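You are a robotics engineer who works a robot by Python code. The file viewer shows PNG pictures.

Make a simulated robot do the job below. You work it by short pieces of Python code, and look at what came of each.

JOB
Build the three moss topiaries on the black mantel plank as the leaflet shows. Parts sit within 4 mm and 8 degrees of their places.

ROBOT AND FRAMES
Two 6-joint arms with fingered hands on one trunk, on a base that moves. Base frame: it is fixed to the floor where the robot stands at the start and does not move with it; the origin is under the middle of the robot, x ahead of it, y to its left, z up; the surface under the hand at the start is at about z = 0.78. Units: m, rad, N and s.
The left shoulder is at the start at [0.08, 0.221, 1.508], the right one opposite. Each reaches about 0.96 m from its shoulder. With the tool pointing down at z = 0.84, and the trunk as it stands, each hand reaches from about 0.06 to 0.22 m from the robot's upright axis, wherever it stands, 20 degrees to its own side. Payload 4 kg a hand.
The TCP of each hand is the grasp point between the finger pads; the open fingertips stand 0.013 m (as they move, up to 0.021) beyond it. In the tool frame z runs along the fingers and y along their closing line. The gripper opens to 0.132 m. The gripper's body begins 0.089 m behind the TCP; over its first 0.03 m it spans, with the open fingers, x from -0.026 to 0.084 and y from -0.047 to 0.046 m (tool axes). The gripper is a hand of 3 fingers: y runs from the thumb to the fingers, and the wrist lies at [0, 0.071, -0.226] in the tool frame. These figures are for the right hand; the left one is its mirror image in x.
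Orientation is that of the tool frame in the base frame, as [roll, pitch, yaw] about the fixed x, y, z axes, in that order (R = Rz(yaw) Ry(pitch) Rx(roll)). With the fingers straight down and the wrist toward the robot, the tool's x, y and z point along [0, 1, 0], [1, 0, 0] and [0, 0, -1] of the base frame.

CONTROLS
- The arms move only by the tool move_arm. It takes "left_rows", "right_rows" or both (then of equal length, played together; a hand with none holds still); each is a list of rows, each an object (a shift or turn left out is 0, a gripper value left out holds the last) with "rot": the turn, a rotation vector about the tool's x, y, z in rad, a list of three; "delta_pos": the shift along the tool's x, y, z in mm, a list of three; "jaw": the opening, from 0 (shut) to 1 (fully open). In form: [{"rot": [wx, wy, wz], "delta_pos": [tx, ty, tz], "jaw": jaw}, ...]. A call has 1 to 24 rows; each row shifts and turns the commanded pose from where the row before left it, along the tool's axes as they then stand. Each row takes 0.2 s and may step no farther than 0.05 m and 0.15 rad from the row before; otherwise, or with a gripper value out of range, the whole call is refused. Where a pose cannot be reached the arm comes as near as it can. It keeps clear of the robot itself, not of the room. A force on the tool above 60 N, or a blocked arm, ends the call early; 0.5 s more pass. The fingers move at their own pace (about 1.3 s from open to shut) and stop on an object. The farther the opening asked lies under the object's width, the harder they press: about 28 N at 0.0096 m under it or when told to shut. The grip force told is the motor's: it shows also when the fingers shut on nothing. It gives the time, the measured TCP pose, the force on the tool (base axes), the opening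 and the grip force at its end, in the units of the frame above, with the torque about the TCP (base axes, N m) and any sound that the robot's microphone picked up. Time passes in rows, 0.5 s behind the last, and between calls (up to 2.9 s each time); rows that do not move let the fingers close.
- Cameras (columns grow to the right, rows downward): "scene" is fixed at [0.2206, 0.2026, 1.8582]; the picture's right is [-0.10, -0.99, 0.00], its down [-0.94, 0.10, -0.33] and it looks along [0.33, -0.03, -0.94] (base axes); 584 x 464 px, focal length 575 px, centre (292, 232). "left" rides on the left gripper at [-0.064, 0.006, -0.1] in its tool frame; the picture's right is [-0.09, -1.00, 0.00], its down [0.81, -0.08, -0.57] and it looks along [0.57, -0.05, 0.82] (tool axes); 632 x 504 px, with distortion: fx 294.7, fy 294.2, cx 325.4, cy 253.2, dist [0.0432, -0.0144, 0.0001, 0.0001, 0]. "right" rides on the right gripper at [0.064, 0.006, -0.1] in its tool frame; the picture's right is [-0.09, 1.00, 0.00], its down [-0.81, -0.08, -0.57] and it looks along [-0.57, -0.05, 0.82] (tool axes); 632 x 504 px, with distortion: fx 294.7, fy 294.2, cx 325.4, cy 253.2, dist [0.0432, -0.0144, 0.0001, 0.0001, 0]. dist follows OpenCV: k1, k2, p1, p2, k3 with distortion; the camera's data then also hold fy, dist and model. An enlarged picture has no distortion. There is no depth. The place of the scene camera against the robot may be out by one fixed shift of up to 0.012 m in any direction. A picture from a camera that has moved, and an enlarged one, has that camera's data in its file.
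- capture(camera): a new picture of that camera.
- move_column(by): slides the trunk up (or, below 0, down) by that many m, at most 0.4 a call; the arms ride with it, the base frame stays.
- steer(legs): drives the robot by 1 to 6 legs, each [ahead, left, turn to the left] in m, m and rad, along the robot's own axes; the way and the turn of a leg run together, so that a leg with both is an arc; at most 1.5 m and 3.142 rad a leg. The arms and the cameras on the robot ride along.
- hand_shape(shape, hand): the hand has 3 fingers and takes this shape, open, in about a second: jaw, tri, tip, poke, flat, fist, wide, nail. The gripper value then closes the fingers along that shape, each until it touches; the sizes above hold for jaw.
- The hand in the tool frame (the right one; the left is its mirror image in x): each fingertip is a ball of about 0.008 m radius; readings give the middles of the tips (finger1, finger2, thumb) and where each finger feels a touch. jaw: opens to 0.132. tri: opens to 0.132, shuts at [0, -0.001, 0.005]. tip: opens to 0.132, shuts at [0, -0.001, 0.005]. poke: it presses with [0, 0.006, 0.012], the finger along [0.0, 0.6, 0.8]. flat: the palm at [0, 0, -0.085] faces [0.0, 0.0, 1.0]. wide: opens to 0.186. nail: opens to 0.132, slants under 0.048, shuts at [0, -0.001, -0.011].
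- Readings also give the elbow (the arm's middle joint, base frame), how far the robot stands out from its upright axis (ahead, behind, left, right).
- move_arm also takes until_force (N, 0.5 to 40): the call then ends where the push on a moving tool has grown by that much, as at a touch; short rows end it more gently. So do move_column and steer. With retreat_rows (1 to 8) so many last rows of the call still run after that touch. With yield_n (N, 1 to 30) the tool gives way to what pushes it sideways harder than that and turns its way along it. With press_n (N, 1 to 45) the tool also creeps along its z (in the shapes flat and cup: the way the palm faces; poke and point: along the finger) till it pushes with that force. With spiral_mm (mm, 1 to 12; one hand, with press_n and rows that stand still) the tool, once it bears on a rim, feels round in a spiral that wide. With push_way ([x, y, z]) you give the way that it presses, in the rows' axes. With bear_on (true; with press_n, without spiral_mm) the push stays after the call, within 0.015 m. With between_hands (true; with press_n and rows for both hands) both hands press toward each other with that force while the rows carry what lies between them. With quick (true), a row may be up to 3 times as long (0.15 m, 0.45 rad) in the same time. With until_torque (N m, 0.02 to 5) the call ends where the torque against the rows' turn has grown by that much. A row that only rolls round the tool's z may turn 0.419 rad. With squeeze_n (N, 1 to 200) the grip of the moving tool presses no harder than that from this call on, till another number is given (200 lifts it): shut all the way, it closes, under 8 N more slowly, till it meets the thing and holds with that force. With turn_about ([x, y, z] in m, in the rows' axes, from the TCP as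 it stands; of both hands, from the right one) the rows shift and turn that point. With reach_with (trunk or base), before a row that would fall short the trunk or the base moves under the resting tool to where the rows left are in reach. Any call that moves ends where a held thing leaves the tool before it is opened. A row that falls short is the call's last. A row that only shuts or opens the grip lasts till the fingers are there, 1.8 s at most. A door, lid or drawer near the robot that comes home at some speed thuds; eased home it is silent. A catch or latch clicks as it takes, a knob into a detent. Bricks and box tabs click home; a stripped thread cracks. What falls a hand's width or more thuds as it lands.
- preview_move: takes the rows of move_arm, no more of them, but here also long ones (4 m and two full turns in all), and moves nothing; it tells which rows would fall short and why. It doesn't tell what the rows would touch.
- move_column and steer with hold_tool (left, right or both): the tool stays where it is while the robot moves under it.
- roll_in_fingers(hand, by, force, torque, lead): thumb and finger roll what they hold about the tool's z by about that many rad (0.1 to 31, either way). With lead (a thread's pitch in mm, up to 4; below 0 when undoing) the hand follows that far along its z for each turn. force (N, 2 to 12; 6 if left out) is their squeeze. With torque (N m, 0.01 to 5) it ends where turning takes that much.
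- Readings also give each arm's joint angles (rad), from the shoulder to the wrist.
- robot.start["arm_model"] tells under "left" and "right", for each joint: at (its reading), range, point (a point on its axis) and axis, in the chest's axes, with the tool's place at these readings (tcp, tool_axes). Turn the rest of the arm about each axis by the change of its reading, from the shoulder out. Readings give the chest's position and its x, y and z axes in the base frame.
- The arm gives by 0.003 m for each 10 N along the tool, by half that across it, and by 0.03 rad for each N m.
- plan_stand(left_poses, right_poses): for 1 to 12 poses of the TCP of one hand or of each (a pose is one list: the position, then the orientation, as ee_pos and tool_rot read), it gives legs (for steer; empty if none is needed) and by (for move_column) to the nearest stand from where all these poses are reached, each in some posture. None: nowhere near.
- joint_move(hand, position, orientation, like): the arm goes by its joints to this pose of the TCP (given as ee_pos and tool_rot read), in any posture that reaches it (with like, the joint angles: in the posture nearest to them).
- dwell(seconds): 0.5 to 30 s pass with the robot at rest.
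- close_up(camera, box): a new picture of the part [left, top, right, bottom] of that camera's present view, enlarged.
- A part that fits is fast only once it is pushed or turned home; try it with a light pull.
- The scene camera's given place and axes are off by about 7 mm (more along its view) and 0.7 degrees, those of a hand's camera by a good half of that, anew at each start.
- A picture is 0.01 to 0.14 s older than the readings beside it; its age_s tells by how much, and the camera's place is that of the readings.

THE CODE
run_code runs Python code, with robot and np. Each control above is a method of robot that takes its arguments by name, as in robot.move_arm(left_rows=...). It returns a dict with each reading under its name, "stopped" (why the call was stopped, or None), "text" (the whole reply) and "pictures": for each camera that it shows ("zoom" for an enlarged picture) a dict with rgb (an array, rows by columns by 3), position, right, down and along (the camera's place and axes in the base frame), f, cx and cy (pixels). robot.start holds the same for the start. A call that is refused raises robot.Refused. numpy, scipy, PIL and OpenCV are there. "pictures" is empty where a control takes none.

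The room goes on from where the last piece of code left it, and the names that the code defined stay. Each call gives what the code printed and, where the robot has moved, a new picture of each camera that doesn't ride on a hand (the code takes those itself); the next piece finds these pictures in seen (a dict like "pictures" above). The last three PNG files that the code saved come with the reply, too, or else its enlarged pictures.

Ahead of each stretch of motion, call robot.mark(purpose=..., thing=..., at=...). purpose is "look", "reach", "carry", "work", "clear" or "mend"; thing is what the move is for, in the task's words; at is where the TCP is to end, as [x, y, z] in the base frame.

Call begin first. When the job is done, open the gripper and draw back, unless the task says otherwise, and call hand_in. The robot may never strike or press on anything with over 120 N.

Request:
begin()

```text
The code runs in /workdir/runs/start0.
clock: 0.0
left_ee_pos: [0.45, 0.7728, 1.1423]
left_tool_rot: [-3.14, 0.0, 1.571]
left_ft_force: [0.6, 0.6, 0.6]
left_torque: [-0.01, -0.05, 0.01]
left_grip_width: 0.1322
left_grip_force: 0.1
left_shape: jaw
left_fingertips: [[-0.0109, 0.0734, 0.0044], [0.0114, 0.0735, 0.0049], [-0.0001, -0.0748, 0.0036]]
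left_joint angles: [0.899, 1.157, 0.0, 0.463, -0.592, -2.021, -1.052]
left_elbow: [0.3043, 0.5039, 1.3941]
right_ee_pos: [0.6788, -0.0741, 1.0446]
right_tool_rot: [-3.14, 0.003, 1.57]
right_ft_force: [0.6, 0.6, -0.8]
right_torque: [-0.02, 0.02, 0.0]
right_grip_width: 0.1318
right_grip_force: 0.0
right_shape: jaw
right_fingertips: [[0.012, 0.0737, 0.0044], [-0.0119, 0.0741, 0.0051], [0.0001, -0.0752, 0.0039]]
right_joint angles: [-0.215, 1.154, 0.0, 0.171, 0.152, -2.007, 0.229]
right_elbow: [0.4321, -0.1456, 1.3892]
trunk travel left (down, up): [-0.761, 0.079]
robot x, y, heading: [-0.0037, 0.0004, 0.002]
stands out: [0.811, 0.29, 0.828, 0.303]
chest position: [0.0051, 0.0027, 1.5079]
chest axes: [[1.0, 0.0, -0.0036], [0.0, 1.0, -0.0021], [0.0036, 0.0021, 1.0]]
at 0 s; pictures: scene
```

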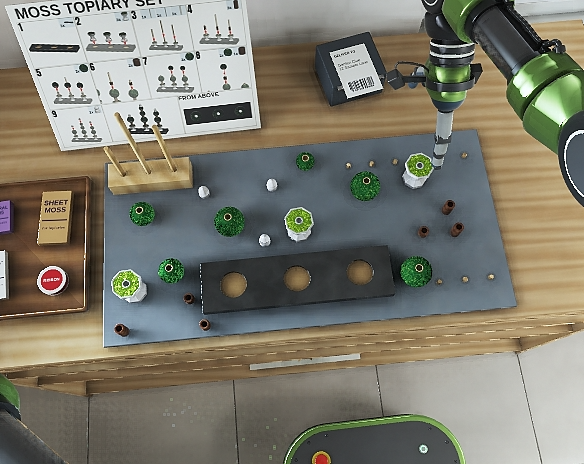

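```python
import numpy as np
from PIL import Image
print(robot.start.keys())
p=robot.start['pictures']['scene']
print({k:v for k,v in p.items() if k!='rgb'})
def zoom(cam,box,name):
    r=robot.close_up(camera=cam,box=box)
    z=r['pictures']['zoom']
    Image.fromarray(z['rgb']).save(name)
    print(name,z['rgb'].shape,{k:v for k,v in z.items() if k!='rgb'})
    return z
z1=zoom('scene',[0,0,270,160],'a.png')
z2=zoom('scene',[10,0,140,85],'b.png')
z3=zoom('scene',[120,0,260,75],'c.png')
```

```text
dict_keys(['stopped', 'text', 'clock', 'left_ee_pos', 'left_tool_rot', 'left_ft_force', 'left_torque', 'left_grip_width', 'left_grip_force', 'left_shape', 'left_fingertips', 'left_joint angles', 'left_elbow', 'right_ee_pos', 'right_tool_rot', 'right_ft_force', 'right_torque', 'right_grip_width', 'right_grip_force', 'right_shape', 'right_fingertips', 'right_joint angles', 'right_elbow', 'trunk travel left (down, up)', 'robot x, y, heading', 'stands out', 'chest position', 'chest axes', 'pictures', 'arm_model'])
{'position': array([0.2206, 0.2026, 1.8582]), 'right': array([-0.1018, -0.9948,  0.    ]), 'down': array([-0.9395,  0.0962, -0.3286]), 'along': array([ 0.3269, -0.0335, -0.9445]), 'f': 575.0, 'cx': 292.0, 'cy': 232.0, 'age_s': 0.039}
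a.png (464, 584, 3) {'position': array([0.2206, 0.2026, 1.8582]), 'right': array([-0.1018, -0.9948,  0.    ]), 'down': array([-0.9395,  0.0962, -0.3286]), 'along': array([ 0.3269, -0.0335, -0.9445]), 'f': 1243.6, 'cx': 631.6, 'cy': 501.8, 'age_s': 0.039}
b.png (464, 584, 3) {'position': array([0.2206, 0.2026, 1.8582]), 'right': array([-0.1018, -0.9948,  0.    ]), 'down': array([-0.9395,  0.0962, -0.3286]), 'along': array([ 0.3269, -0.0335, -0.9445]), 'f': 2582.9, 'cx': 1266.8, 'cy': 1042.2, 'age_s': 0.039}
c.png (464, 584, 3) {'position': array([0.2206, 0.2026, 1.8582]), 'right': array([-0.1018, -0.9948,  0.    ]), 'down': array([-0.9395,  0.0962, -0.3286]), 'along': array([ 0.3269, -0.0335, -0.9445]), 'f': 2398.4, 'cx': 717.5, 'cy': 967.8, 'age_s': 0.039}
at 0 s; pictures: a.png, b.png, c.png
```

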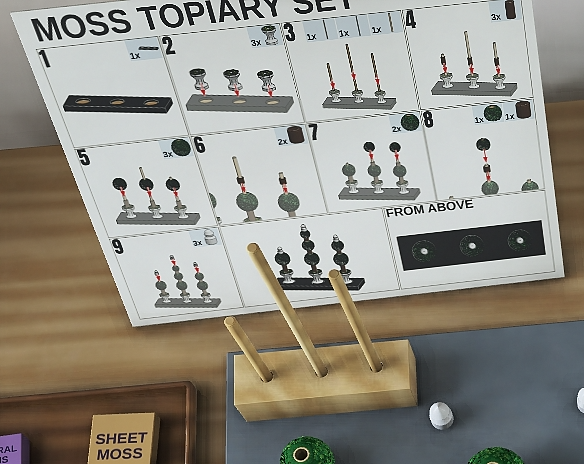

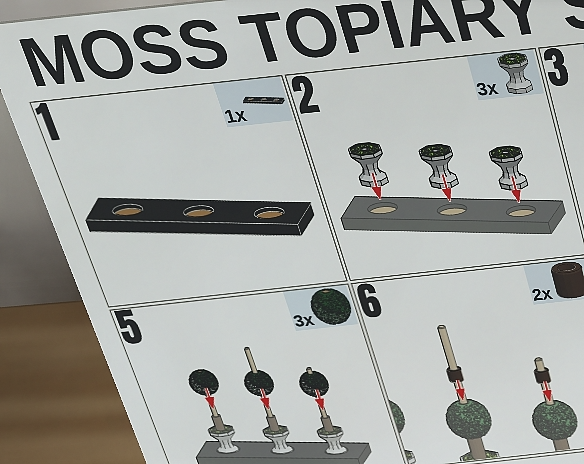

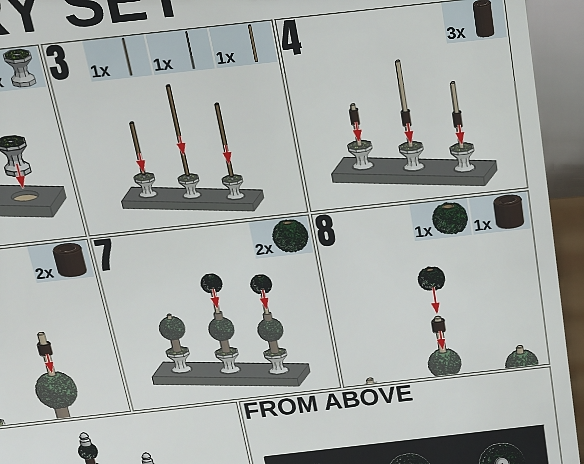

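```python
z1=zoom('scene',[40,85,130,155],'a.png')
z2=zoom('scene',[100,80,190,150],'b.png')
z3=zoom('scene',[170,70,265,140],'c.png')
```

```text
a.png (464, 584, 3) {'position': array([0.2206, 0.2026, 1.8582]), 'right': array([-0.1018, -0.9948,  0.    ]), 'down': array([-0.9395,  0.0962, -0.3286]), 'along': array([ 0.3269, -0.0335, -0.9445]), 'f': 3730.8, 'cx': 1635.2, 'cy': 958.8, 'age_s': 0.039}
b.png (464, 584, 3) {'position': array([0.2206, 0.2026, 1.8582]), 'right': array([-0.1018, -0.9948,  0.    ]), 'down': array([-0.9395,  0.0962, -0.3286]), 'along': array([ 0.3269, -0.0335, -0.9445]), 'f': 3730.8, 'cx': 1245.9, 'cy': 991.2, 'age_s': 0.039}
c.png (464, 584, 3) {'position': array([0.2206, 0.2026, 1.8582]), 'right': array([-0.1018, -0.9948,  0.    ]), 'down': array([-0.9395,  0.0962, -0.3286]), 'along': array([ 0.3269, -0.0335, -0.9445]), 'f': 3534.5, 'cx': 750.0, 'cy': 1012.7, 'age_s': 0.039}
at 0 s; pictures: a.png, b.png, c.png
```

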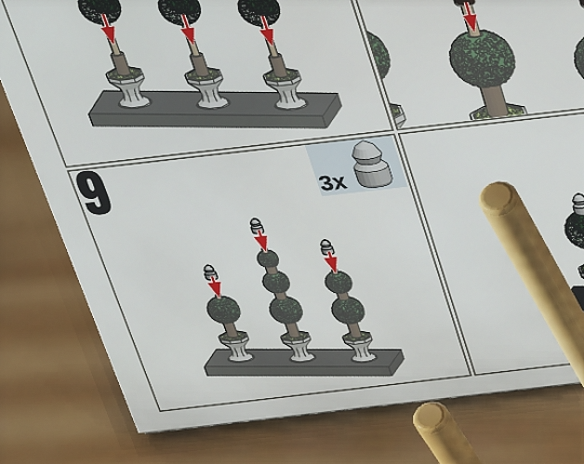

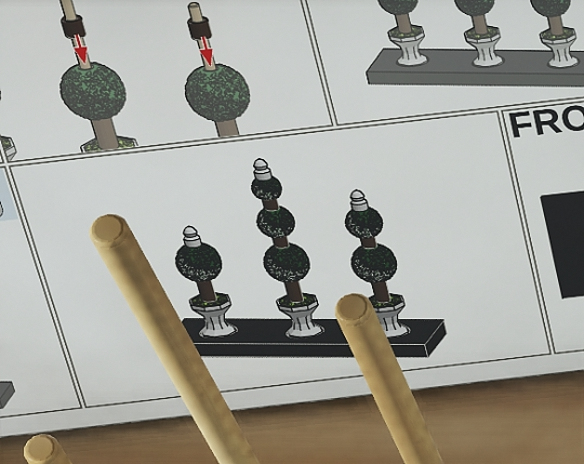

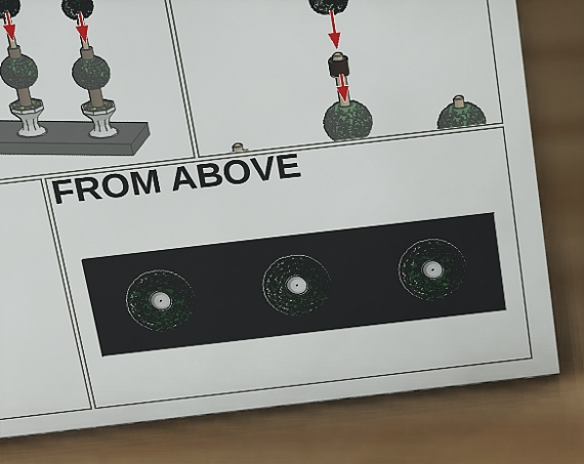

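```python
z1=zoom('scene',[125,0,215,60],'a.png')
z2=zoom('scene',[170,0,260,65],'b.png')
z3=zoom('scene',[135,45,225,105],'c.png')
```

```text
a.png (464, 584, 3) {'position': array([0.2206, 0.2026, 1.8582]), 'right': array([-0.1018, -0.9948,  0.    ]), 'down': array([-0.9395,  0.0962, -0.3286]), 'along': array([ 0.3269, -0.0335, -0.9445]), 'f': 3730.8, 'cx': 1083.6, 'cy': 1505.4, 'age_s': 0.039}
b.png (464, 584, 3) {'position': array([0.2206, 0.2026, 1.8582]), 'right': array([-0.1018, -0.9948,  0.    ]), 'down': array([-0.9395,  0.0962, -0.3286]), 'along': array([ 0.3269, -0.0335, -0.9445]), 'f': 3730.8, 'cx': 791.6, 'cy': 1505.4, 'age_s': 0.039}
c.png (464, 584, 3) {'position': array([0.2206, 0.2026, 1.8582]), 'right': array([-0.1018, -0.9948,  0.    ]), 'down': array([-0.9395,  0.0962, -0.3286]), 'along': array([ 0.3269, -0.0335, -0.9445]), 'f': 3730.8, 'cx': 1018.8, 'cy': 1250.8, 'age_s': 0.039}
at 0 s; pictures: a.png, b.png, c.png
```

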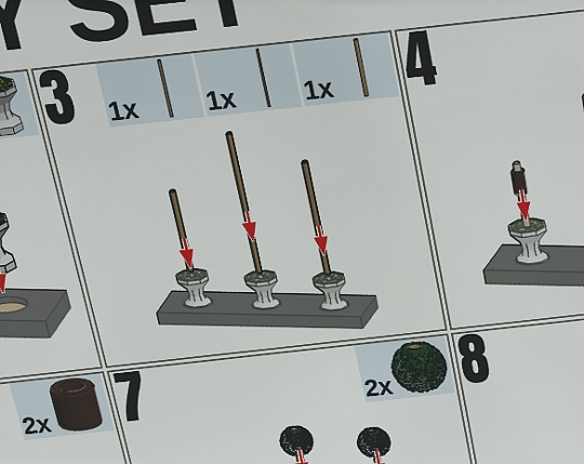

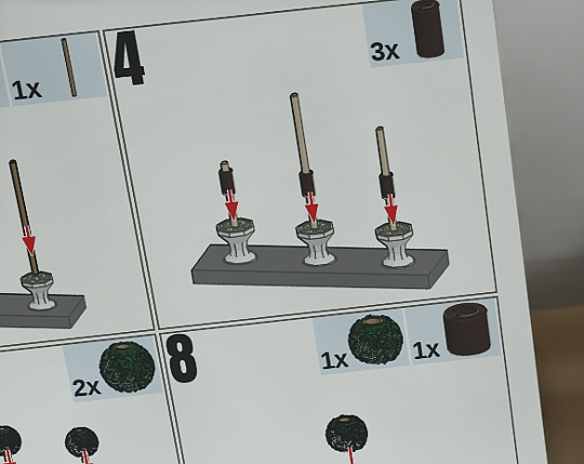

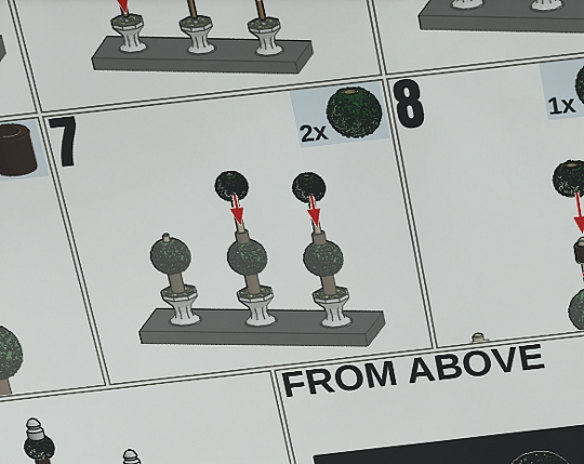

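```python
zA=zoom('scene',[90,100,270,243],'a.png')
zB=zoom('scene',[90,220,270,363],'b.png')
zC=zoom('scene',[260,130,440,273],'c.png')
```

```text
a.png (464, 584, 3) {'position': array([0.2206, 0.2026, 1.8582]), 'right': array([-0.1018, -0.9948,  0.    ]), 'down': array([-0.9395,  0.0962, -0.3286]), 'along': array([ 0.3269, -0.0335, -0.9445]), 'f': 1865.4, 'cx': 655.4, 'cy': 428.3, 'age_s': 0.039}
b.png (464, 584, 3) {'position': array([0.2206, 0.2026, 1.8582]), 'right': array([-0.1018, -0.9948,  0.    ]), 'down': array([-0.9395,  0.0962, -0.3286]), 'along': array([ 0.3269, -0.0335, -0.9445]), 'f': 1865.4, 'cx': 655.4, 'cy': 39.0, 'age_s': 0.039}
c.png (464, 584, 3) {'position': array([0.2206, 0.2026, 1.8582]), 'right': array([-0.1018, -0.9948,  0.    ]), 'down': array([-0.9395,  0.0962, -0.3286]), 'along': array([ 0.3269, -0.0335, -0.9445]), 'f': 1865.4, 'cx': 103.8, 'cy': 331.0, 'age_s': 0.039}
at 0 s; pictures: a.png, b.png, c.png
```

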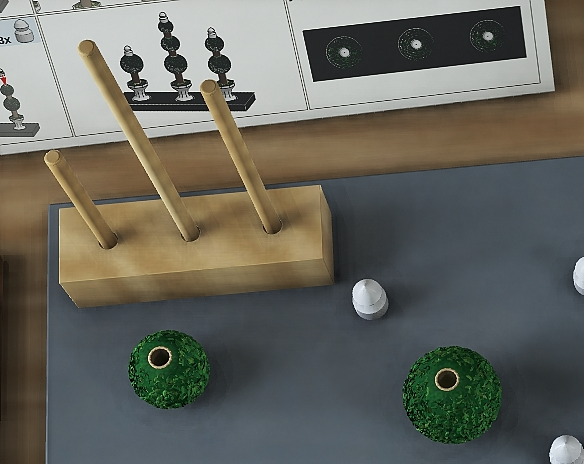

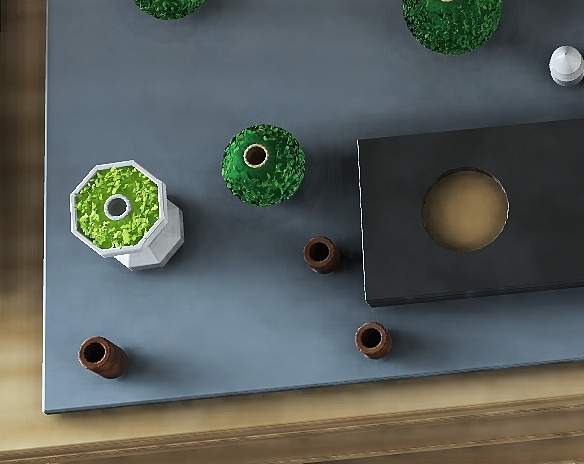

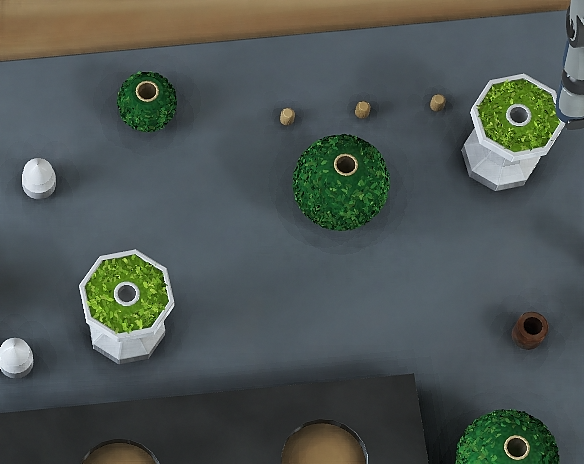

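```python
zD=zoom('scene',[380,130,520,241],'a.png')
zE=zoom('scene',[380,200,520,311],'b.png')
zF=zoom('scene',[190,190,410,365],'c.png')
```

```text
a.png (464, 584, 3) {'position': array([0.2206, 0.2026, 1.8582]), 'right': array([-0.1018, -0.9948,  0.    ]), 'down': array([-0.9395,  0.0962, -0.3286]), 'along': array([ 0.3269, -0.0335, -0.9445]), 'f': 2398.4, 'cx': -367.1, 'cy': 426.0, 'age_s': 0.039}
b.png (464, 584, 3) {'position': array([0.2206, 0.2026, 1.8582]), 'right': array([-0.1018, -0.9948,  0.    ]), 'down': array([-0.9395,  0.0962, -0.3286]), 'along': array([ 0.3269, -0.0335, -0.9445]), 'f': 2398.4, 'cx': -367.1, 'cy': 134.0, 'age_s': 0.039}
c.png (464, 584, 3) {'position': array([0.2206, 0.2026, 1.8582]), 'right': array([-0.1018, -0.9948,  0.    ]), 'down': array([-0.9395,  0.0962, -0.3286]), 'along': array([ 0.3269, -0.0335, -0.9445]), 'f': 1524.4, 'cx': 270.8, 'cy': 111.4, 'age_s': 0.039}
at 0 s; pictures: a.png, b.png, c.png
```

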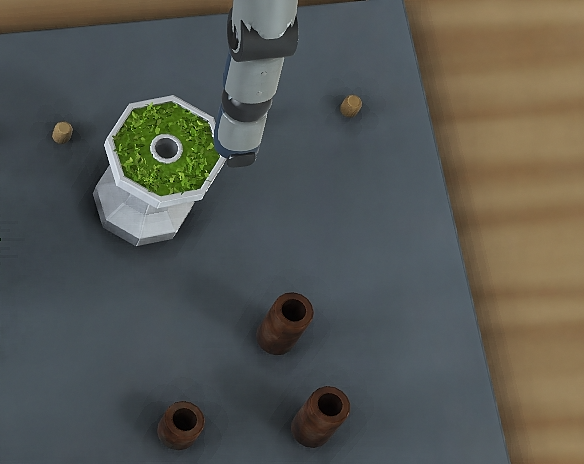

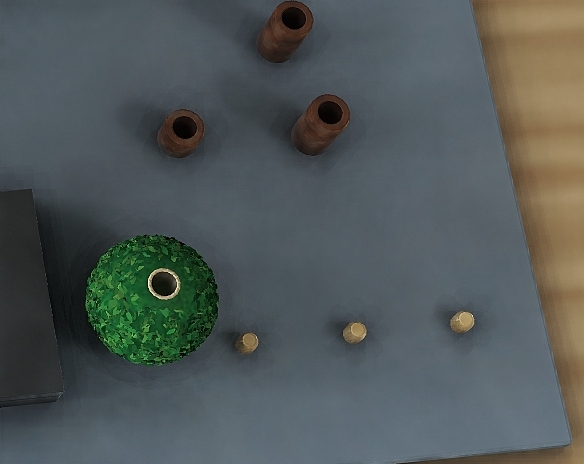

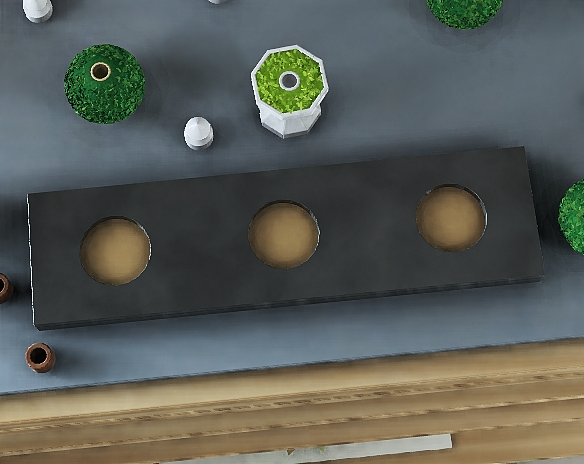

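```python
import pickle, cv2
pics={}
def cap(cam,name=None):
    r=robot.capture(camera=cam)
    p=r['pictures'][cam]
    if name:
        pics[name]=p
        Image.fromarray(p['rgb']).save(name+'.png')
    return p
p=cap('right','r0'); print({k:v for k,v in p.items() if k!='rgb'})
p=cap('left','l0'); print({k:v for k,v in p.items() if k!='rgb'})
pics['s0']=robot.start['pictures']['scene']
import json
print(robot.start['arm_model'])
```

```text
{'position': array([ 0.6847, -0.0113,  1.1444]), 'right': array([ 0.9956, -0.0934, -0.0016]), 'down': array([-0.0754, -0.8139,  0.5761]), 'along': array([-0.0551, -0.5735, -0.8174]), 'f': 294.7, 'cx': 325.4, 'cy': 253.2, 'fy': 294.2, 'dist': array([ 0.0432, -0.0144,  0.0001,  0.0001,  0.    ]), 'model': 'radial', 'age_s': 0.032}
{'position': array([0.456 , 0.7097, 1.2409]), 'right': array([-0.9958, -0.0919,  0.002 ]), 'down': array([-0.0742,  0.8162,  0.573 ]), 'along': array([-0.0543,  0.5705, -0.8195]), 'f': 294.7, 'cx': 325.4, 'cy': 253.2, 'fy': 294.2, 'dist': array([ 0.0432, -0.0144,  0.0001,  0.0001,  0.    ]), 'model': 'radial', 'age_s': 0.052}
{'left': {'at': [0.89972, 1.15663, 0.0, 0.46234, -0.59202, -2.02179, -1.05296], 'range': [[-1.8675, 1.8675], [-1.15192, 2.16421], [0.0, 0.0], [0.03491, 2.56563], [-2.86234, 2.86234], [-2.00713, 2.00713], [-3.00197, 3.00197]], 'point': [[0.0742, 0.2175, 0.1045], [0.0746, 0.2177, 0.0009], [0.1388, 0.2985, -0.044], [0.298, 0.4988, -0.1139], [0.3672, 0.5859, -0.1461], [0.5116, 0.7678, -0.134], [0.4669, 0.7678, -0.1878]], 'axis': [[-0.0036, -0.0021, 1.0], [0.7831, -0.6218, 0.0015], [0.0, 0.0, 0.0], [0.7831, -0.6218, 0.0015], [-0.6209, -0.7821, -0.0521], [0.6686, -0.4938, -0.556], [0.6389, -0.0012, 0.7693]], 'slides': [False, False, False, False, False, False, False], 'tcp': [0.4421, 0.7681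, -0.3599], 'tool_axes': [[-0.0003, 1.0, 0.0018], [1.0, 0.0003, 0.0051], [0.0051, 0.0018, -1.0]]}, 'right': {'at': [-0.2138, 1.15419, 0.0, 0.17191, 0.15149, -2.00643, 0.22899], 'range': [[-1.8675, 1.8675], [-1.15192, 2.16421], [0.0, 0.0], [0.03491, 2.56563], [-2.86234, 2.86234], [-2.00713, 2.00713], [-3.00197, 3.00197]], 'point': [[0.0742, -0.2242, 0.1036], [0.0746, -0.224, 0.0], [0.1753, -0.202, -0.0452], [0.4251, -0.1477, -0.1157], [0.5201, -0.127, -0.1786], [0.7408, -0.0789, -0.2341], [0.6961, -0.0788, -0.2879]], 'axis': [[0.0036, 0.0021, -1.0], [0.2123, -0.9772, -0.0013], [0.0, 0.0, 0.0], [0.2123, -0.9772, -0.0013], [0.949, 0.2064, -0.2385], [0.1746, -0.9735, -0.1478], [-0.6385, 0.0023, -0.7696]], 'slides': [False, False, False, False, False, False, False], 'tcp': [0.6714, -0.0783, -0.4601], 'tool_axes': [[0.0, 1.0, 0.003], [1.0, 0.0, 0.0055], [0.0055, 0.003, -1.0]]}}
at 0 s; pictures: r0.png, l0.png
```

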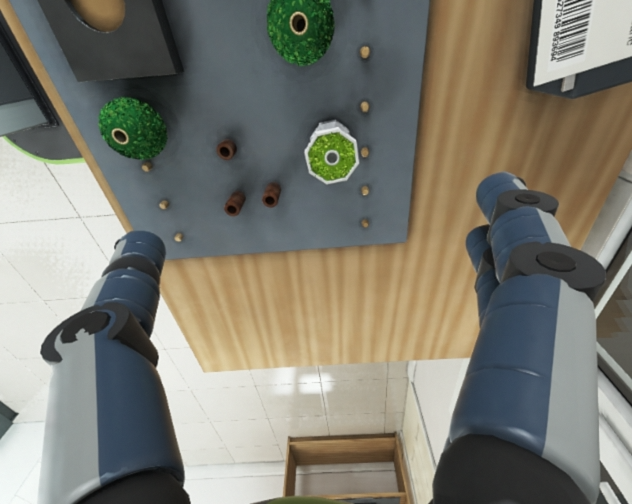

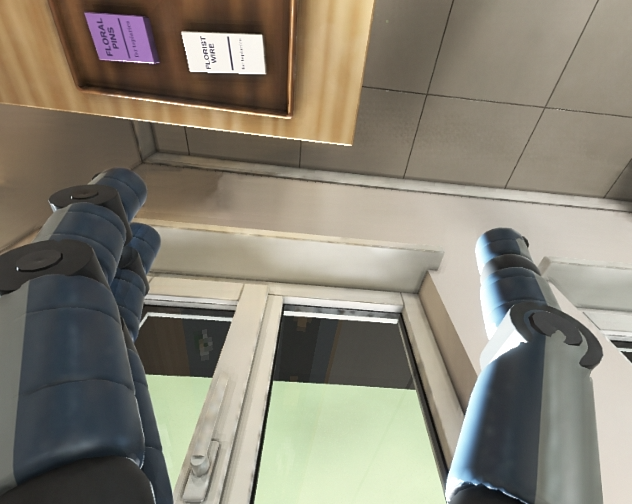

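```python
pics['r0a']=zoom('right',[90,80,300,248],'a.png')
pics['r0b']=zoom('right',[250,0,450,160],'b.png')
pics['r0c']=zoom('right',[280,110,440,250],'c.png')
pics['sA']=zA;pics['sB']=zB;pics['sC']=zC;pics['sD']=zD;pics['sE']=zE;pics['sF']=zF
```

```text
a.png (504, 632, 3) {'position': array([ 0.6847, -0.0113,  1.1444]), 'right': array([ 0.9956, -0.0934, -0.0016]), 'down': array([-0.0754, -0.8139,  0.5761]), 'along': array([-0.0551, -0.5735, -0.8174]), 'f': 894.4, 'cx': 703.9, 'cy': 519.8, 'age_s': 0.032}
b.png (504, 632, 3) {'position': array([ 0.6847, -0.0113,  1.1444]), 'right': array([ 0.9956, -0.0934, -0.0016]), 'down': array([-0.0754, -0.8139,  0.5761]), 'along': array([-0.0551, -0.5735, -0.8174]), 'f': 939.9, 'cx': 238.8, 'cy': 794.7, 'age_s': 0.032}
c.png (504, 632, 3) {'position': array([ 0.6847, -0.0113,  1.1444]), 'right': array([ 0.9956, -0.0934, -0.0016]), 'down': array([-0.0754, -0.8139,  0.5761]), 'along': array([-0.0551, -0.5735, -0.8174]), 'f': 1069.9, 'cx': 191.4, 'cy': 515.8, 'age_s': 0.032}
at 0 s; pictures: a.png, b.png, c.png
```

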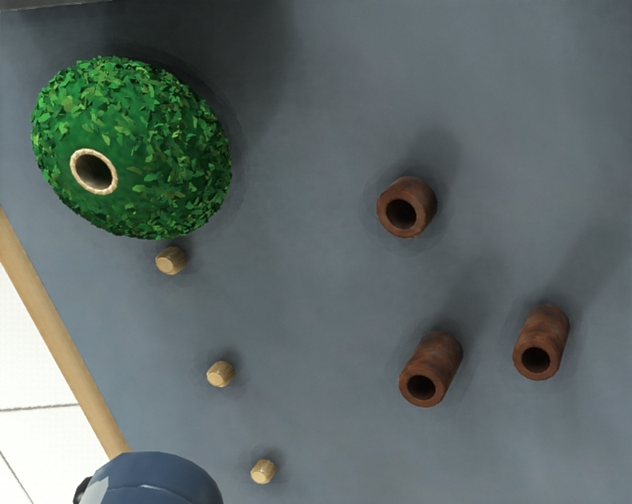

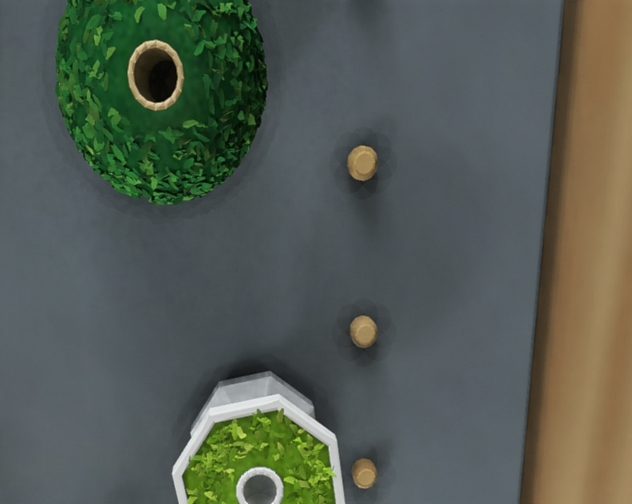

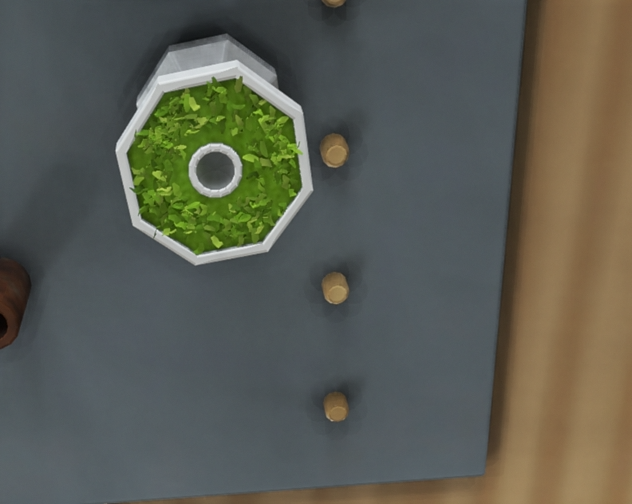

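```python
from scipy.spatial.transform import Rotation as Rot
from scipy.optimize import least_squares
np.set_printoptions(precision=4,suppress=True,linewidth=160)
def camR(p): 
    R=np.array([p['right'],p['down'],p['along']]).T
    u,s,vt=np.linalg.svd(R); return u@vt
def ray(p,uv):
    uv=np.array(uv,float)
    if 'dist' in p and p.get('dist') is not None and np.any(np.array(p['dist'])!=0):
        K=np.array([[p['f'],0,p['cx']],[0,p.get('fy',p['f']),p['cy']],[0,0,1]])
        n=cv2.undistortPoints(uv.reshape(1,1,2),K,np.array(p['dist'])).ravel()
    else:
        n=np.array([(uv[0]-p['cx'])/p['f'],(uv[1]-p['cy'])/p.get('fy',p['f'])])
    d=camR(p)@np.array([n[0],n[1],1.]); return np.array(p['position']),d/np.linalg.norm(d)
def onz(p,uv,z):
    o,d=ray(p,uv); return o+d*(z-o[2])/d[2]
def tri(*obs):
    A=np.zeros((3,3));b=np.zeros(3);rs=[]
    for p,uv in obs:
        o,d=ray(p,uv);M=np.eye(3)-np.outer(d,d);A+=M;b+=M@o;rs.append((o,M))
    x=np.linalg.solve(A,b)
    return x,[round(float(np.linalg.norm(M@(x-o)))*1000,1) for o,M in rs]
P=pics
print('ball top',tri((P['sE'],(164,284)),(P['r0a'],(94,171))))
print('ball2 top',tri((P['sC'],(346,164)),(P['r0b'],(156,75))))
print('short sleeve',tri((P['sE'],(184,126)),(P['r0a'],(402,213))))
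print('long sleeve',tri((P['sE'],(331,112)),(P['r0a'],(421,387))))
print('long sleeve',tri((P['sD'],(294,309)),(P['r0a'],(535,360))))
print('pot',tri((P['sD'],(166,149)),(P['r0c'],(215,170))))
print('peg',tri((P['sE'],(249,340)),(P['r0a'],(168,262))))
print('peg',tri((P['sE'],(357,330)),(P['r0a'],(217,376))))
print('peg',tri((P['sE'],(464,319)),(P['r0a'],(260,474))))
print('peg',tri((P['sD'],(352,102)),(P['r0c'],(336,413))))
print('peg',tri((P['sC'],(287,113)),(P['r0'],(365,51))))
print('mat corner',tri((P['sD'],(402,-1)),(P['r0c'],(485,474))))
print('plank corner',tri((P['sF'],(524,147)),(P['r0'],(176,73))))
print('plank corner',tri((P['sF'],(541,276)),(P['r0'],(79,81))))
```

```text
ball top (array([ 0.4796, -0.0632,  0.84  ]), [4.3, 4.3])
ball2 top (array([0.6652, 0.0068, 0.8314]), [4.0, 4.0])
short sleeve (array([ 0.5631, -0.0947,  0.8053]), [4.3, 4.3])
long sleeve (array([ 0.5575, -0.157 ,  0.8246]), [3.9, 3.9])
long sleeve (array([ 0.605 , -0.1489,  0.8261]), [4.1, 4.1])
pot (array([ 0.6819, -0.0989,  0.8469]), [4.8, 4.8])
peg (array([ 0.4613, -0.1081,  0.795 ]), [3.7, 3.7])
peg (array([ 0.4611, -0.1575,  0.7962]), [3.5, 3.5])
peg (array([ 0.4613, -0.2065,  0.7975]), [3.4, 3.4])
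peg (array([ 0.7164, -0.2027,  0.8089]), [3.6, 3.6])
peg (array([0.7357, 0.0023, 0.7454]), [26.9, 26.9])
mat corner (array([ 0.7729, -0.24  ,  0.8021]), [2.5, 2.5])
plank corner (array([ 0.5385, -0.0187,  0.8049]), [4.0, 4.0])
plank corner (array([ 0.4427, -0.0166,  0.8054]), [4.9, 4.9])
at 0 s; pictures: none, as the robot has not moved
```

```python
AM=robot.start['arm_model']
st=robot.start
def rpy2R(r): return Rot.from_euler('xyz',r).as_matrix()
def R2rpy(R): return Rot.from_matrix(R).as_euler('xyz')
def rv(v): return Rot.from_rotvec(v).as_matrix()
def rodr(a,t):
    K=np.array([[0,-a[2],a[1]],[a[2],0,-a[0]],[-a[1],a[0],0]]);return np.eye(3)+np.sin(t)*K+(1-np.cos(t))*K@K
JI=[0,1,3,4,5,6]
CH=[np.array(st['chest position']),np.array(st['chest axes']).T]
class Arm:
    def __init__(s,h):
        m=AM[h];s.at=np.array(m['at'])[JI];s.rg=np.array(m['range'])[JI];s.pt=np.array(m['point'])[JI]
        s.ax=np.array(m['axis'])[JI];s.ax/=np.linalg.norm(s.ax,axis=1)[:,None];s.tcp=np.array(m['tcp']);s.R=np.array(m['tool_axes']).T
        u,_,vt=np.linalg.svd(s.R);s.R=u@vt
    def fk(s,q,ch):
        R=np.eye(3);t=np.zeros(3);pts=[];axs=[]
        for i in range(6):
            pts.append(R@s.pt[i]+t);axs.append(R@s.ax[i])
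            Ri=rodr(s.ax[i],q[i]-s.at[i]);t=R@(s.pt[i]-Ri@s.pt[i])+t;R=R@Ri
        return ch+R@s.tcp+t,R@s.R,np.array(pts)+ch,np.array(axs)
    def ik(s,p,R,q0,ch,it=60):
        q=np.array(q0,float)
        for k in range(it):
            P_,R_,pts,axs=s.fk(q,ch)
            e=np.r_[p-P_,0.3*Rot.from_matrix(R@R_.T).as_rotvec()]
            if np.linalg.norm(e)<1e-5:break
            J=np.r_[np.cross(axs,P_-pts).T,0.3*axs.T]
            dq=J.T@np.linalg.solve(J@J.T+1e-5*np.eye(6),e)
            n=np.abs(dq).max()
            if n>0.3:dq*=0.3/n
            q=np.clip(q+dq,s.rg[:,0],s.rg[:,1])
        return q,np.linalg.norm(e)
ARM={h:Arm(h) for h in('left','right')}
def ori(h,az,tilt):
    # az: direction (deg, base) from TCP toward the camera side; tilt: lean of hand toward the camera side
    a=np.radians(az);t=np.radians(tilt)
    c=np.array([np.cos(a),np.sin(a),0]);z=-np.cos(t)*np.array([0,0,1.])-np.sin(t)*c
    xc=np.cos(t)*c-np.sin(t)*np.array([0,0,1.])
    x=xc if h=='right' else -xc
    return np.array([x,np.cross(z,x),z]).T
s0=P['s0']
rough={'potL':((128,284),.85),'potM':((299,220),.85),'potR':((420,166),.85),'recL':((234,285),.805),'recM':((297,279),.805),'recR':((360,272),.805),
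'slL':((119,329),.825),'ssA':((189,298),.805),'ssB':((204,325),.805),'mbA':((169,268),.828),'mbB':((139,210),.828),'lbA':((228,217),.84),'sb':((305,158),.82),'lbB':((367,181),.84),'lbC':((419,268),.84),
'fA':((204,191),.80),'fB':((272,184),.80),'fC':((264,239),.80),'slR1':((450,204),.825),'slR2':((459,227),.825),'ssC':((424,230),.805),'dS':((123,174),.82),'dL':((148,172),.82),'dM':((174,170),.82)}
for k,(uv,z) in rough.items(): print(k,onz(s0,uv,z))
for k,uv,b in (('dS',(54,157),(108,241)),('dL',(87,47),(190,233)),('dM',(209,87),(272,226))):
    B=onz(P['sA'],b,0.82);o,d=ray(P['sA'],uv);t=np.dot((B-o)[:2],d[:2])/np.dot(d[:2],d[:2]);print(k,B,o+t*d)
```

```text
potL [0.501  0.4706 0.85  ]
potM [0.5919 0.1514 0.85  ]
potR [ 0.6788 -0.0931  0.85  ]
recL [0.4913 0.2844 0.805 ]
recM [0.4908 0.1654 0.805 ]
recR [0.4922 0.0453 0.805 ]
slL [0.4263 0.494  0.825 ]
ssA [0.4751 0.3696 0.805 ]
ssB [0.4217 0.3444 0.805 ]
mbA [0.53   0.4005 0.828 ]
mbB [0.6517 0.4542 0.828 ]
lbA [0.6152 0.2839 0.84  ]
sb [0.7333 0.124  0.82  ]
lbB [0.6622 0.0115 0.84  ]
lbC [ 0.4797 -0.0582  0.84  ]
fA [0.6911 0.3312 0.8   ]
fB [0.6924 0.1946 0.8   ]
fC [0.5781 0.2206 0.8   ]
slR1 [ 0.6042 -0.1441  0.825 ]
slR2 [ 0.5558 -0.1521  0.825 ]
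ssC [ 0.5631 -0.0901  0.805 ]
dS [0.7351 0.4865 0.82  ]
dL [0.7344 0.4371 0.82  ]
dM [0.7335 0.3857 0.82  ]
dS [0.7344 0.486  0.82  ] [0.7347 0.4856 0.9296]
dL [0.7347 0.4361 0.82  ] [0.7346 0.4363 1.0382]
dM [0.7343 0.386  0.82  ] [0.7343 0.3862 0.9899]
at 0 s; pictures: none, as the robot has not moved
```

```python
def seedq(h): return ARM[h].at.copy()
def solve(h,p,R,dz,seeds=None):
    A=ARM[h];best=None
    ch=CH[0]+[0,0,dz]
    for q0 in seeds or [np.array([0,0.6,1.0,0,-1.2,s]) for s in(-2,-1,0,1,2)]:
        q,e=A.ik(np.array(p),R,q0,ch)
        if e<1e-3:
            m=np.min(np.r_[q-A.rg[:,0],A.rg[:,1]-q])
            if best is None or m>best[0]:best=(m,q)
    return best
for h,pts in(('left',[(0.49,0.285,0.87),(0.49,0.165,1.12),(0.49,0.045,0.87),(0.735,0.44,1.07),(0.426,0.494,0.81),(0.73,0.124,0.80)]),('right',[(0.49,0.285,0.87),(0.49,0.165,1.12),(0.49,0.045,0.87),(0.68,-0.09,0.84),(0.556,-0.15,0.81),(0.73,0.124,0.80)])):
  for dz in(0,-0.1,-0.2,-0.3):
    for tilt in (0,25):
      s=''
      for az in (90,135,180,225,270,315,0,45):
        ms=[solve(h,p,ori(h,az,tilt),dz) for p in pts]
        s+=' az%3d:'%az+''.join('-' if m is None else str(min(9,int(m[0]*10))) for m in ms)
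      print(h,dz,tilt,s)
```

```text
left 0 0  az 90:1-428- az135:71540- az180:4-159- az225:0---4- az270:----1- az315:--1-1- az  0:2-6-2- az 45:72465-
left 0 25  az 90:30137- az135:52931- az180:70379- az225:1--26- az270:----2- az315:--1--- az  0:1-4--- az 45:415---
left -0.1 0  az 90:0-3171 az135:5-330- az180:2--36- az225:----2- az270:------ az315:------ az  0:0-3--- az 45:5-3434
left -0.1 25  az 90:112150 az135:5063-9 az180:5-1575 az225:---04- az270:------ az315:------ az  0:--1--- az 45:2-3-1-
left -0.2 0  az 90:0-2150 az135:3-12-7 az180:0--24- az225:------ az270:------ az315:------ az  0:--10-5 az 45:2-2216
left -0.2 25  az 90:--203- az135:3-44-9 az180:3--355 az225:----2- az270:------ az315:------ az  0:------ az 45:0-1---
left -0.3 0  az 90:--1120 az135:1--2-5 az180:---121 az225:------ az270:------ az315:------ az  0:-----3 az 45:0-11-5
left -0.3 25  az 90:--2-10 az135:1-2307 az180:0--133 az225:----0- az270:------ az315:------ az  0:------ az 45:-----5
right 0 0  az 90:--0--- az135:----3- az180:--1-5- az225:-05-9- az270:-3621- az315:0-158- az  0:-37-6- az 45:--3-3-
right 0 25  az 90:------ az135:--0-2- az180:--246- az225:42889- az270:76401- az315:--3-6- az  0:-25--- az 45:------
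right -0.1 0  az 90:------ az135:------ az180:---22- az225:--376- az270:81510- az315:0-166- az  0:71553- az 45:3-0-0-
right -0.1 25  az 90:------ az135:------ az180:--054- az225:50698- az270:934--- az315:-0136- az  0:-13-2- az 45:----0-
right -0.2 0  az 90:------ az135:------ az180:---10- az225:2-154- az270:50410- az315:--045- az  0:6-231- az 45:3--0--
right -0.2 25  az 90:------ az135:------ az180:---32- az225:3-4767 az270:8140-3 az315:-1044- az  0:5-1-0- az 45:------
right -0.3 0  az 90:------ az135:------ az180:------ az225:0--32- az270:3-20-4 az315:--0332 az  0:4-01-- az 45:1-----
right -0.3 25  az 90:------ az135:------ az180:---10- az225:2-1547 az270:5-3104 az315:00-32- az  0:4--1-- az 45:------
at 0 s; pictures: none, as the robot has not moved
```

```python
def ang_about(a,u,v):
    u=u-a*(a@u);v=v-a*(a@v);return np.arctan2(a@np.cross(u,v),u@v)
def wrap(x): return (x+np.pi)%(2*np.pi)-np.pi
def aik(h,p,R,dz=0,ch=None,flip=False):
    A=ARM[h];ch=CH[0]+[0,0,dz] if ch is None else ch
    W0=A.pt[4];S=A.pt[1];E0=A.pt[2]
    wt=A.R.T@(W0-A.tcp);W=np.array(p)-ch+R@wt
    a=A.ax;l1=np.linalg.norm(E0-S);l2=np.linalg.norm(W0-E0);D=np.linalg.norm(W-S)
    c=(D*D-l1*l1-l2*l2)/(2*l1*l2)
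    if c>1: return None
    b0=ang_about(a[2],E0-S,W0-E0);d4=np.arccos(c)-b0
    W1=E0+rodr(a[2],d4)@(W0-E0)
    d1=ang_about(a[0],W0-S,W-S);R1=rodr(a[0],d1)
    d2=ang_about(a[1],W1-S,R1.T@(W-S))
    R3=R1@rodr(a[1],d2)@rodr(a[2],d4)
    Rw=R3.T@R@A.R.T
    t=Rw@a[5];th=np.arccos(np.clip(t@a[3],-1,1));q6=th if flip else -th;d6=q6-A.at[4]
    R6=rodr(a[4],d6);d5=ang_about(a[3],R6@a[5],t)
    R7=(rodr(a[3],d5)@R6).T@Rw;d7=ang_about(a[5],a[4],R7@a[4])
    q=wrap(A.at+np.array([d1,d2,d4,d5,d6,d7]))
    return q
def margin(h,q):
    if q is None: return -1
    A=ARM[h];return np.min(np.r_[q-A.rg[:,0],A.rg[:,1]-q])
for h in ARM:
    q=aik(h,st[h+'_ee_pos'],rpy2R(st[h+'_tool_rot']));print(q,ARM[h].at,ARM[h].fk(q,CH[0])[0],st[h+'_ee_pos'])
for h,p in(('left',(0.49,0.165,1.12)),('left',(0.49,0.165,0.87)),('left',(0.735,0.44,1.0)),('right',(0.49,0.165,1.12)),('right',(0.49,0.045,0.87))):
  for tilt in(0,25):
    print(h,p,tilt)
    for az in ((45,90,120,150,180,210,270) if h=='left' else (315,270,240,210,180,150,90)):
        q=aik(h,p,ori(h,az,tilt),0);print('   ',az,q,round(margin(h,q),2))
```

```text
Traceback (most recent call last):
  File "code11", line 27, in <module>
    q=aik(h,st[h+'_ee_pos'],rpy2R(st[h+'_tool_rot']));print(q,ARM[h].at,ARM[h].fk(q,CH[0])[0],st[h+'_ee_pos'])
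                                                                        ~~~~~~~~~^^^^^^^^^
  File "code9", line 20, in fk
    Ri=rodr(s.ax[i],q[i]-s.at[i]);t=R@(s.pt[i]-Ri@s.pt[i])+t;R=R@Ri
                    ~^^^
TypeError: 'NoneType' object is not subscriptable
at 0 s; pictures: none, as the robot has not moved
```

```python
CH0=np.array(st['chest position'])+[0.002,0.0015,-0.003]
CH[0]=CH0
for h in ARM:
    q=aik(h,st[h+'_ee_pos'],rpy2R(st[h+'_tool_rot']));print(q,ARM[h].at,ARM[h].fk(ARM[h].at,CH[0])[0],st[h+'_ee_pos'])
for h,p in(('left',(0.49,0.165,1.12)),('left',(0.49,0.165,0.87)),('left',(0.735,0.44,1.0)),('right',(0.49,0.165,1.12)),('right',(0.49,0.045,0.87))):
  for tilt in(0,25):
    print(h,p,tilt)
    for az in ((45,90,120,150,180,210,270) if h=='left' else (315,270,240,210,180,150,90)):
        q=aik(h,p,ori(h,az,tilt),0);print('   ',az,q,round(margin(h,q),2))
```

```text
[ 0.898   1.1861  0.3926 -0.5866 -1.9938 -1.0303] [ 0.8997  1.1566  0.4623 -0.592  -2.0218 -1.053 ] [0.4492 0.7723 1.145 ] [0.45, 0.7728, 1.1423]
None [-0.2138  1.1542  0.1719  0.1515 -2.0064  0.229 ] [ 0.6785 -0.0741  1.0448] [0.6788, -0.0741, 1.0446]
left (0.49, 0.165, 1.12) 0
    45 [-0.0206  0.1196  2.2047  0.4723 -1.7603  2.6049] 0.25
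    90 [-0.1685  0.0827  2.2525 -0.1063 -1.647  -3.0184] -0.02
    120 [-0.2612  0.1222  2.2021 -0.4791 -1.7681 -2.5882] 0.24
    150 [-0.308   0.196   2.1025 -0.7558 -1.9933 -2.2173] 0.01
    180 [-0.3039  0.2787  1.983  -0.9178 -2.2639 -1.8789] -0.26
    210 [-0.2611  0.3495  1.8748 -0.9398 -2.5466 -1.5039] -0.54
    270 [-0.119   0.4022  1.7906  0.3066 -2.8793  0.3864] -0.87
left (0.49, 0.165, 1.12) 25
    45 [ 0.1402  0.2526  1.9477  0.8412 -1.883   2.7841] 0.12
    90 [ 0.1121  0.0394  2.2291  0.4059 -1.5582 -2.944 ] 0.06
    120 [-0.0339 -0.061   2.3422 -0.0641 -1.4838 -2.4435] 0.22
    150 [-0.2398 -0.0624  2.3442 -0.5543 -1.6557 -1.9244] 0.22
    180 [-0.3887  0.0363  2.2343 -0.8997 -1.9903 -1.5286] 0.02
    210 [-0.4318  0.178   2.0542 -1.0776 -2.3397 -1.204 ] -0.33
    270 [-0.3087  0.425   1.6859 -0.4535 -2.8857  0.0747] -0.88
left (0.49, 0.165, 0.87) 0
    45 [-0.0221 -0.0621  1.642   0.5245 -1.0987  2.2531] 0.75
    90 [-0.1705 -0.1041  1.6853 -0.1372 -0.8983 -2.923 ] 0.08
    120 [-0.2633 -0.0592  1.6396 -0.53   -1.1105 -2.2301] 0.77
    150 [-0.31    0.0272  1.545  -0.6834 -1.4374 -1.7382] 0.57
    180 [-0.3057  0.1279  1.4243 -0.6699 -1.7532 -1.3236] 0.25
    210 [-0.2627  0.2177  1.3072 -0.5216 -2.006  -0.8922] 0.0
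    270 [-0.1203  0.2873  1.2101  0.0975 -2.1932  0.1477] -0.19
left (0.49, 0.165, 0.87) 25
    45 [ 0.1393  0.1425  1.3424  0.8062 -1.3849  2.2641] 0.62
    90 [ 0.1109 -0.1045  1.6232  0.5357 -0.8818  2.9848] 0.02
    120 [-0.0358 -0.21    1.7229 -0.0993 -0.7177 -2.373 ] 0.63
    150 [-0.2422 -0.2114  1.7246 -0.6667 -1.016  -1.4767] 0.84
    180 [-0.3912 -0.1079  1.6279 -0.8011 -1.483  -0.9609] 0.52
    210 [-0.4339  0.0522  1.4546 -0.7234 -1.8712 -0.5444] 0.14
    270 [-0.3103  0.3705  1.0253 -0.1354 -2.1914  0.4374] -0.18
left (0.735, 0.44, 1.0) 0
    45 [ 0.4178  0.9651  0.4193  0.7009 -1.1962  1.7373] 0.38
    90 [ 0.3577  0.7286  0.8705  0.2798 -0.9559  2.6989] 0.3
    120 [ 0.2988  0.7184  0.8891 -0.1783 -0.9337 -2.8608] 0.14
    150 [ 0.248   0.8022  0.7351 -0.5483 -1.0808 -2.194 ] 0.7
    180 None -1
    210 None -1
    270 None -1
left (0.735, 0.44, 1.0) 25
    45 None -1
    90 None -1
    120 [ 0.4531  0.6672  0.9188  0.3745 -0.8627 -3.0466] -0.04
    150 [ 0.3644  0.5485  1.1228 -0.1988 -0.8936 -2.2366] 0.77
    180 [ 0.2577  0.562   1.1003 -0.6307 -1.1501 -1.558 ] 0.86
    210 [ 0.1776  0.7111  0.8409 -0.7993 -1.4738 -1.0165] 0.53
    270 None -1
right (0.49, 0.165, 1.12) 0
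    315 [-0.7514  0.4217  1.761   0.0226 -1.4889  3.1145] -0.11
    270 [-0.8507  0.4721  1.678  -0.5044 -1.6392 -2.4606] 0.37
    240 [-0.8804  0.5524  1.5414 -0.7233 -1.8686 -2.0401] 0.14
    210 [-0.8745  0.6471  1.3744 -0.7941 -2.1356 -1.624 ] -0.13
    180 [-0.8401  0.7337  1.2166 -0.6774 -2.3901 -1.1336] -0.38
    150 [-0.7882  0.7885  1.1145 -0.3059 -2.5668 -0.4598] -0.56
    90 [-0.6769  0.7421  1.2008  0.6518 -2.4148  1.0698] -0.41
right (0.49, 0.165, 1.12) 25
    315 [-0.5605  0.4254  1.6858  0.4803 -1.4559 -3.095 ] -0.09
    270 [-0.7087  0.288   1.8985 -0.1753 -1.4045 -2.3142] 0.6
    240 [-0.8454  0.3032  1.876  -0.5995 -1.6053 -1.8153] 0.4
    210 [-0.9413  0.4018  1.7241 -0.8676 -1.9165 -1.3936] 0.09
    180 [-0.9692  0.5503  1.4789 -0.9315 -2.24   -0.9697] -0.23
    150 [-0.9397  0.7173  1.1835 -0.7042 -2.4958 -0.3916] -0.49
    90 [-0.7868  0.9853  0.6742  0.3473 -2.4104  1.1165] -0.4
right (0.49, 0.045, 0.87) 0
    315 [-0.5398  0.0984  1.4618  0.2024 -0.8913  2.8238] 0.18
    270 [-0.6652  0.1298  1.423  -0.4811 -1.0282 -2.3366] 0.67
    240 [-0.7133  0.2153  1.3117 -0.6752 -1.3274 -1.8049] 0.68
    210 [-0.7187  0.3271  1.1543 -0.6828 -1.6296 -1.3661] 0.38
    180 [-0.6881  0.4403  0.9813 -0.5453 -1.8682 -0.9262] 0.14
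    150 [-0.634   0.5279  0.8381 -0.2885 -2.0088 -0.4494] -0.0
    90 [-0.5049  0.5144  0.8607  0.3472 -1.9892  0.5467] 0.02
right (0.49, 0.045, 0.87) 25
    315 [-0.3322  0.2023  1.2665  0.7225 -1.0449  2.6132] 0.39
    270 [-0.4644 -0.0034  1.5186  0.0021 -0.716  -2.5171] 0.48
    240 [-0.6285 -0.0242  1.5415 -0.5995 -0.9388 -1.6134] 1.02
    210 [-0.765   0.0636  1.4418 -0.7976 -1.3663 -1.0562] 0.64
    180 [-0.8211  0.2268  1.2335 -0.754  -1.7462 -0.6162] 0.26
    150 [-0.8034  0.4307  0.9326 -0.5348 -1.9756 -0.1406] 0.03
    90 None -1
at 0 s; pictures: none, as the robot has not moved
```

```python
z=zoom('scene',[370,0,584,200],'a.png')
def proj(p,X):
    X=np.atleast_2d(X);c=(X-p['position'])@camR(p)
    if p.get('dist') is not None and np.any(np.array(p['dist'])!=0):
        K=np.array([[p['f'],0,p['cx']],[0,p.get('fy',p['f']),p['cy']],[0,0,1]])
        return cv2.projectPoints(c.reshape(-1,1,3),np.zeros(3),np.zeros(3),K,np.array(p['dist'],float))[0].reshape(-1,2)
    return np.c_[c[:,0]/c[:,2]*p['f']+p['cx'],c[:,1]/c[:,2]*p.get('fy',p['f'])+p['cy']]
_,_,pts,_=ARM['right'].fk(ARM['right'].at,CH[0])
print(proj(z,pts),(pts-z['position'])@z['along'])
Rr=rpy2R(st['right_tool_rot']);pr=np.array(st['right_ee_pos'])
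print(proj(z,pr+np.array([[0,0,0],[0,0,-0.089],[0,0,-0.138],[0.064,0.006,-0.1],[0,-0.075,0.004]])@Rr.T))
z=zoom('scene',[84,25,134,60],'b.png')
z=zoom('scene',[120,100,180,140],'c.png')
```

```text
a.png (464, 584, 3) {'position': array([0.2206, 0.2026, 1.8582]), 'right': array([-0.1018, -0.9948,  0.    ]), 'down': array([-0.9395,  0.0962, -0.3286]), 'along': array([ 0.3269, -0.0335, -0.9445]), 'f': 1333.9, 'cx': -93.4, 'cy': 538.2, 'age_s': 0.039}
[[2742.0778 1662.3149]
 [1822.4261 1446.7334]
 [ 728.6372  339.5871]
 [ 542.5393  223.8462]
 [ 308.9833  -57.8458]
 [ 297.8182   73.1235]] [0.2045 0.3024 0.5237 0.6135 0.7365 0.7727]
[[235.3627 265.2833]
 [267.6713 191.6742]
 [288.3661 144.5249]
 [169.1861 182.4145]
 [254.0936 364.5747]]
b.png (464, 584, 3) {'position': array([0.2206, 0.2026, 1.8582]), 'right': array([-0.1018, -0.9948,  0.    ]), 'down': array([-0.9395,  0.0962, -0.3286]), 'along': array([ 0.3269, -0.0335, -0.9445]), 'f': 6715.5, 'cx': 2429.4, 'cy': 2445.4, 'age_s': 0.039}
c.png (464, 584, 3) {'position': array([0.2206, 0.2026, 1.8582]), 'right': array([-0.1018, -0.9948,  0.    ]), 'down': array([-0.9395,  0.0962, -0.3286]), 'along': array([ 0.3269, -0.0335, -0.9445]), 'f': 5596.2, 'cx': 1674.1, 'cy': 1322.1, 'age_s': 0.039}
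at 0 s; pictures: a.png, b.png, c.png
```

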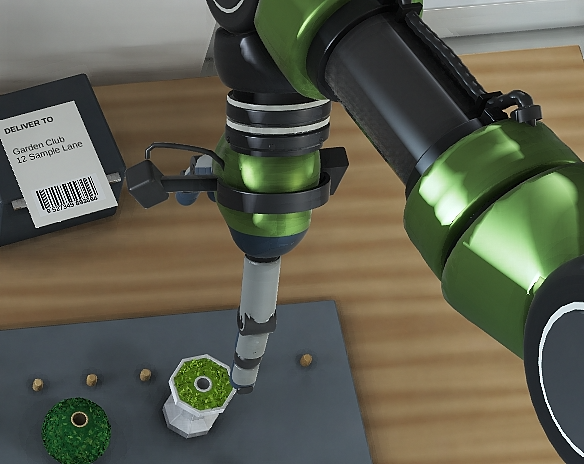

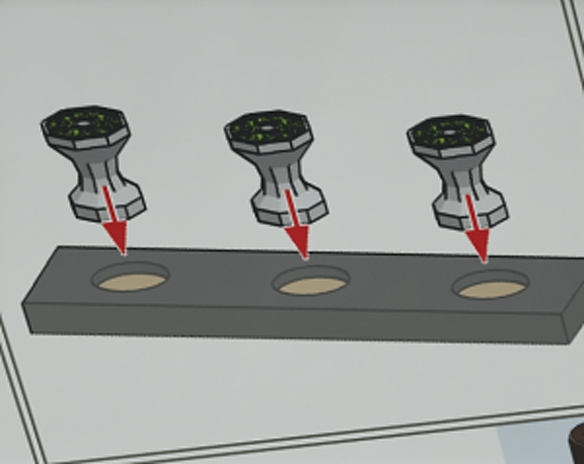

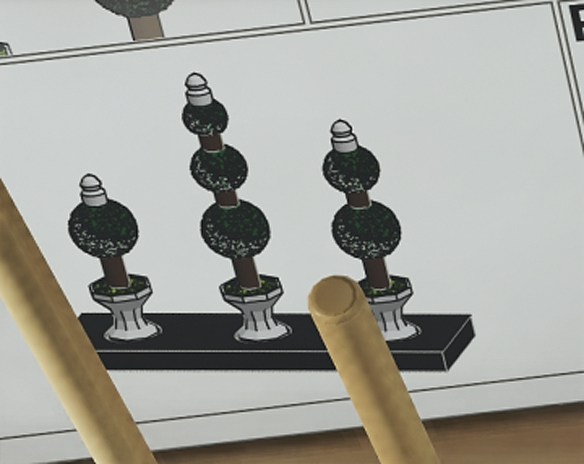

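```python
zl=robot.close_up(camera='scene',box=[0,0,270,160])['pictures']['zoom']
# leaflet inner frame corners in that zoom
src=np.float32([[36,50],[512,-1.0],[554,272],[143,318]])
def to_scene(z,uv): 
    uv=np.array(uv,float);return np.c_[(uv[:,0]-z['cx'])/z['f']*575+292,(uv[:,1]-z['cy'])/z['f']*575+232]
srcS=to_scene(zl,src)
W,Hh=4*600,3*480
Hm=cv2.getPerspectiveTransform(np.float32(srcS),np.float32([[0,0],[W,0],[W,Hh],[0,Hh]]))
def rect(box,out,scale=2):
    z=robot.close_up(camera='scene',box=box)['pictures']['zoom']
    A=np.array([[575/z['f'],0,292-z['cx']*575/z['f']],[0,575/z['f'],232-z['cy']*575/z['f']],[0,0,1]])
    T=np.array([[scale,0,-out[0]*scale],[0,scale,-out[1]*scale],[0,0,1]])
    return cv2.warpPerspective(z['rgb'],T@Hm@A,(int((out[2]-out[0])*scale),int((out[3]-out[1])*scale)),flags=cv2.INTER_CUBIC)
Image.fromarray(rect([70,5,150,68],[600,0,1200,480])).save('a.png')
Image.fromarray(rect([105,88,190,150],[700,960,1400,1440])).save('b.png')
a=rect([95,50,155,95],[950,470,1250,670],3);b=rect([195,30,255,75],[2100,470,2400,670],3)
Image.fromarray(np.vstack([a,b])).save('c.png')
```

```text
at 0 s; pictures: a.png, b.png, c.png
```

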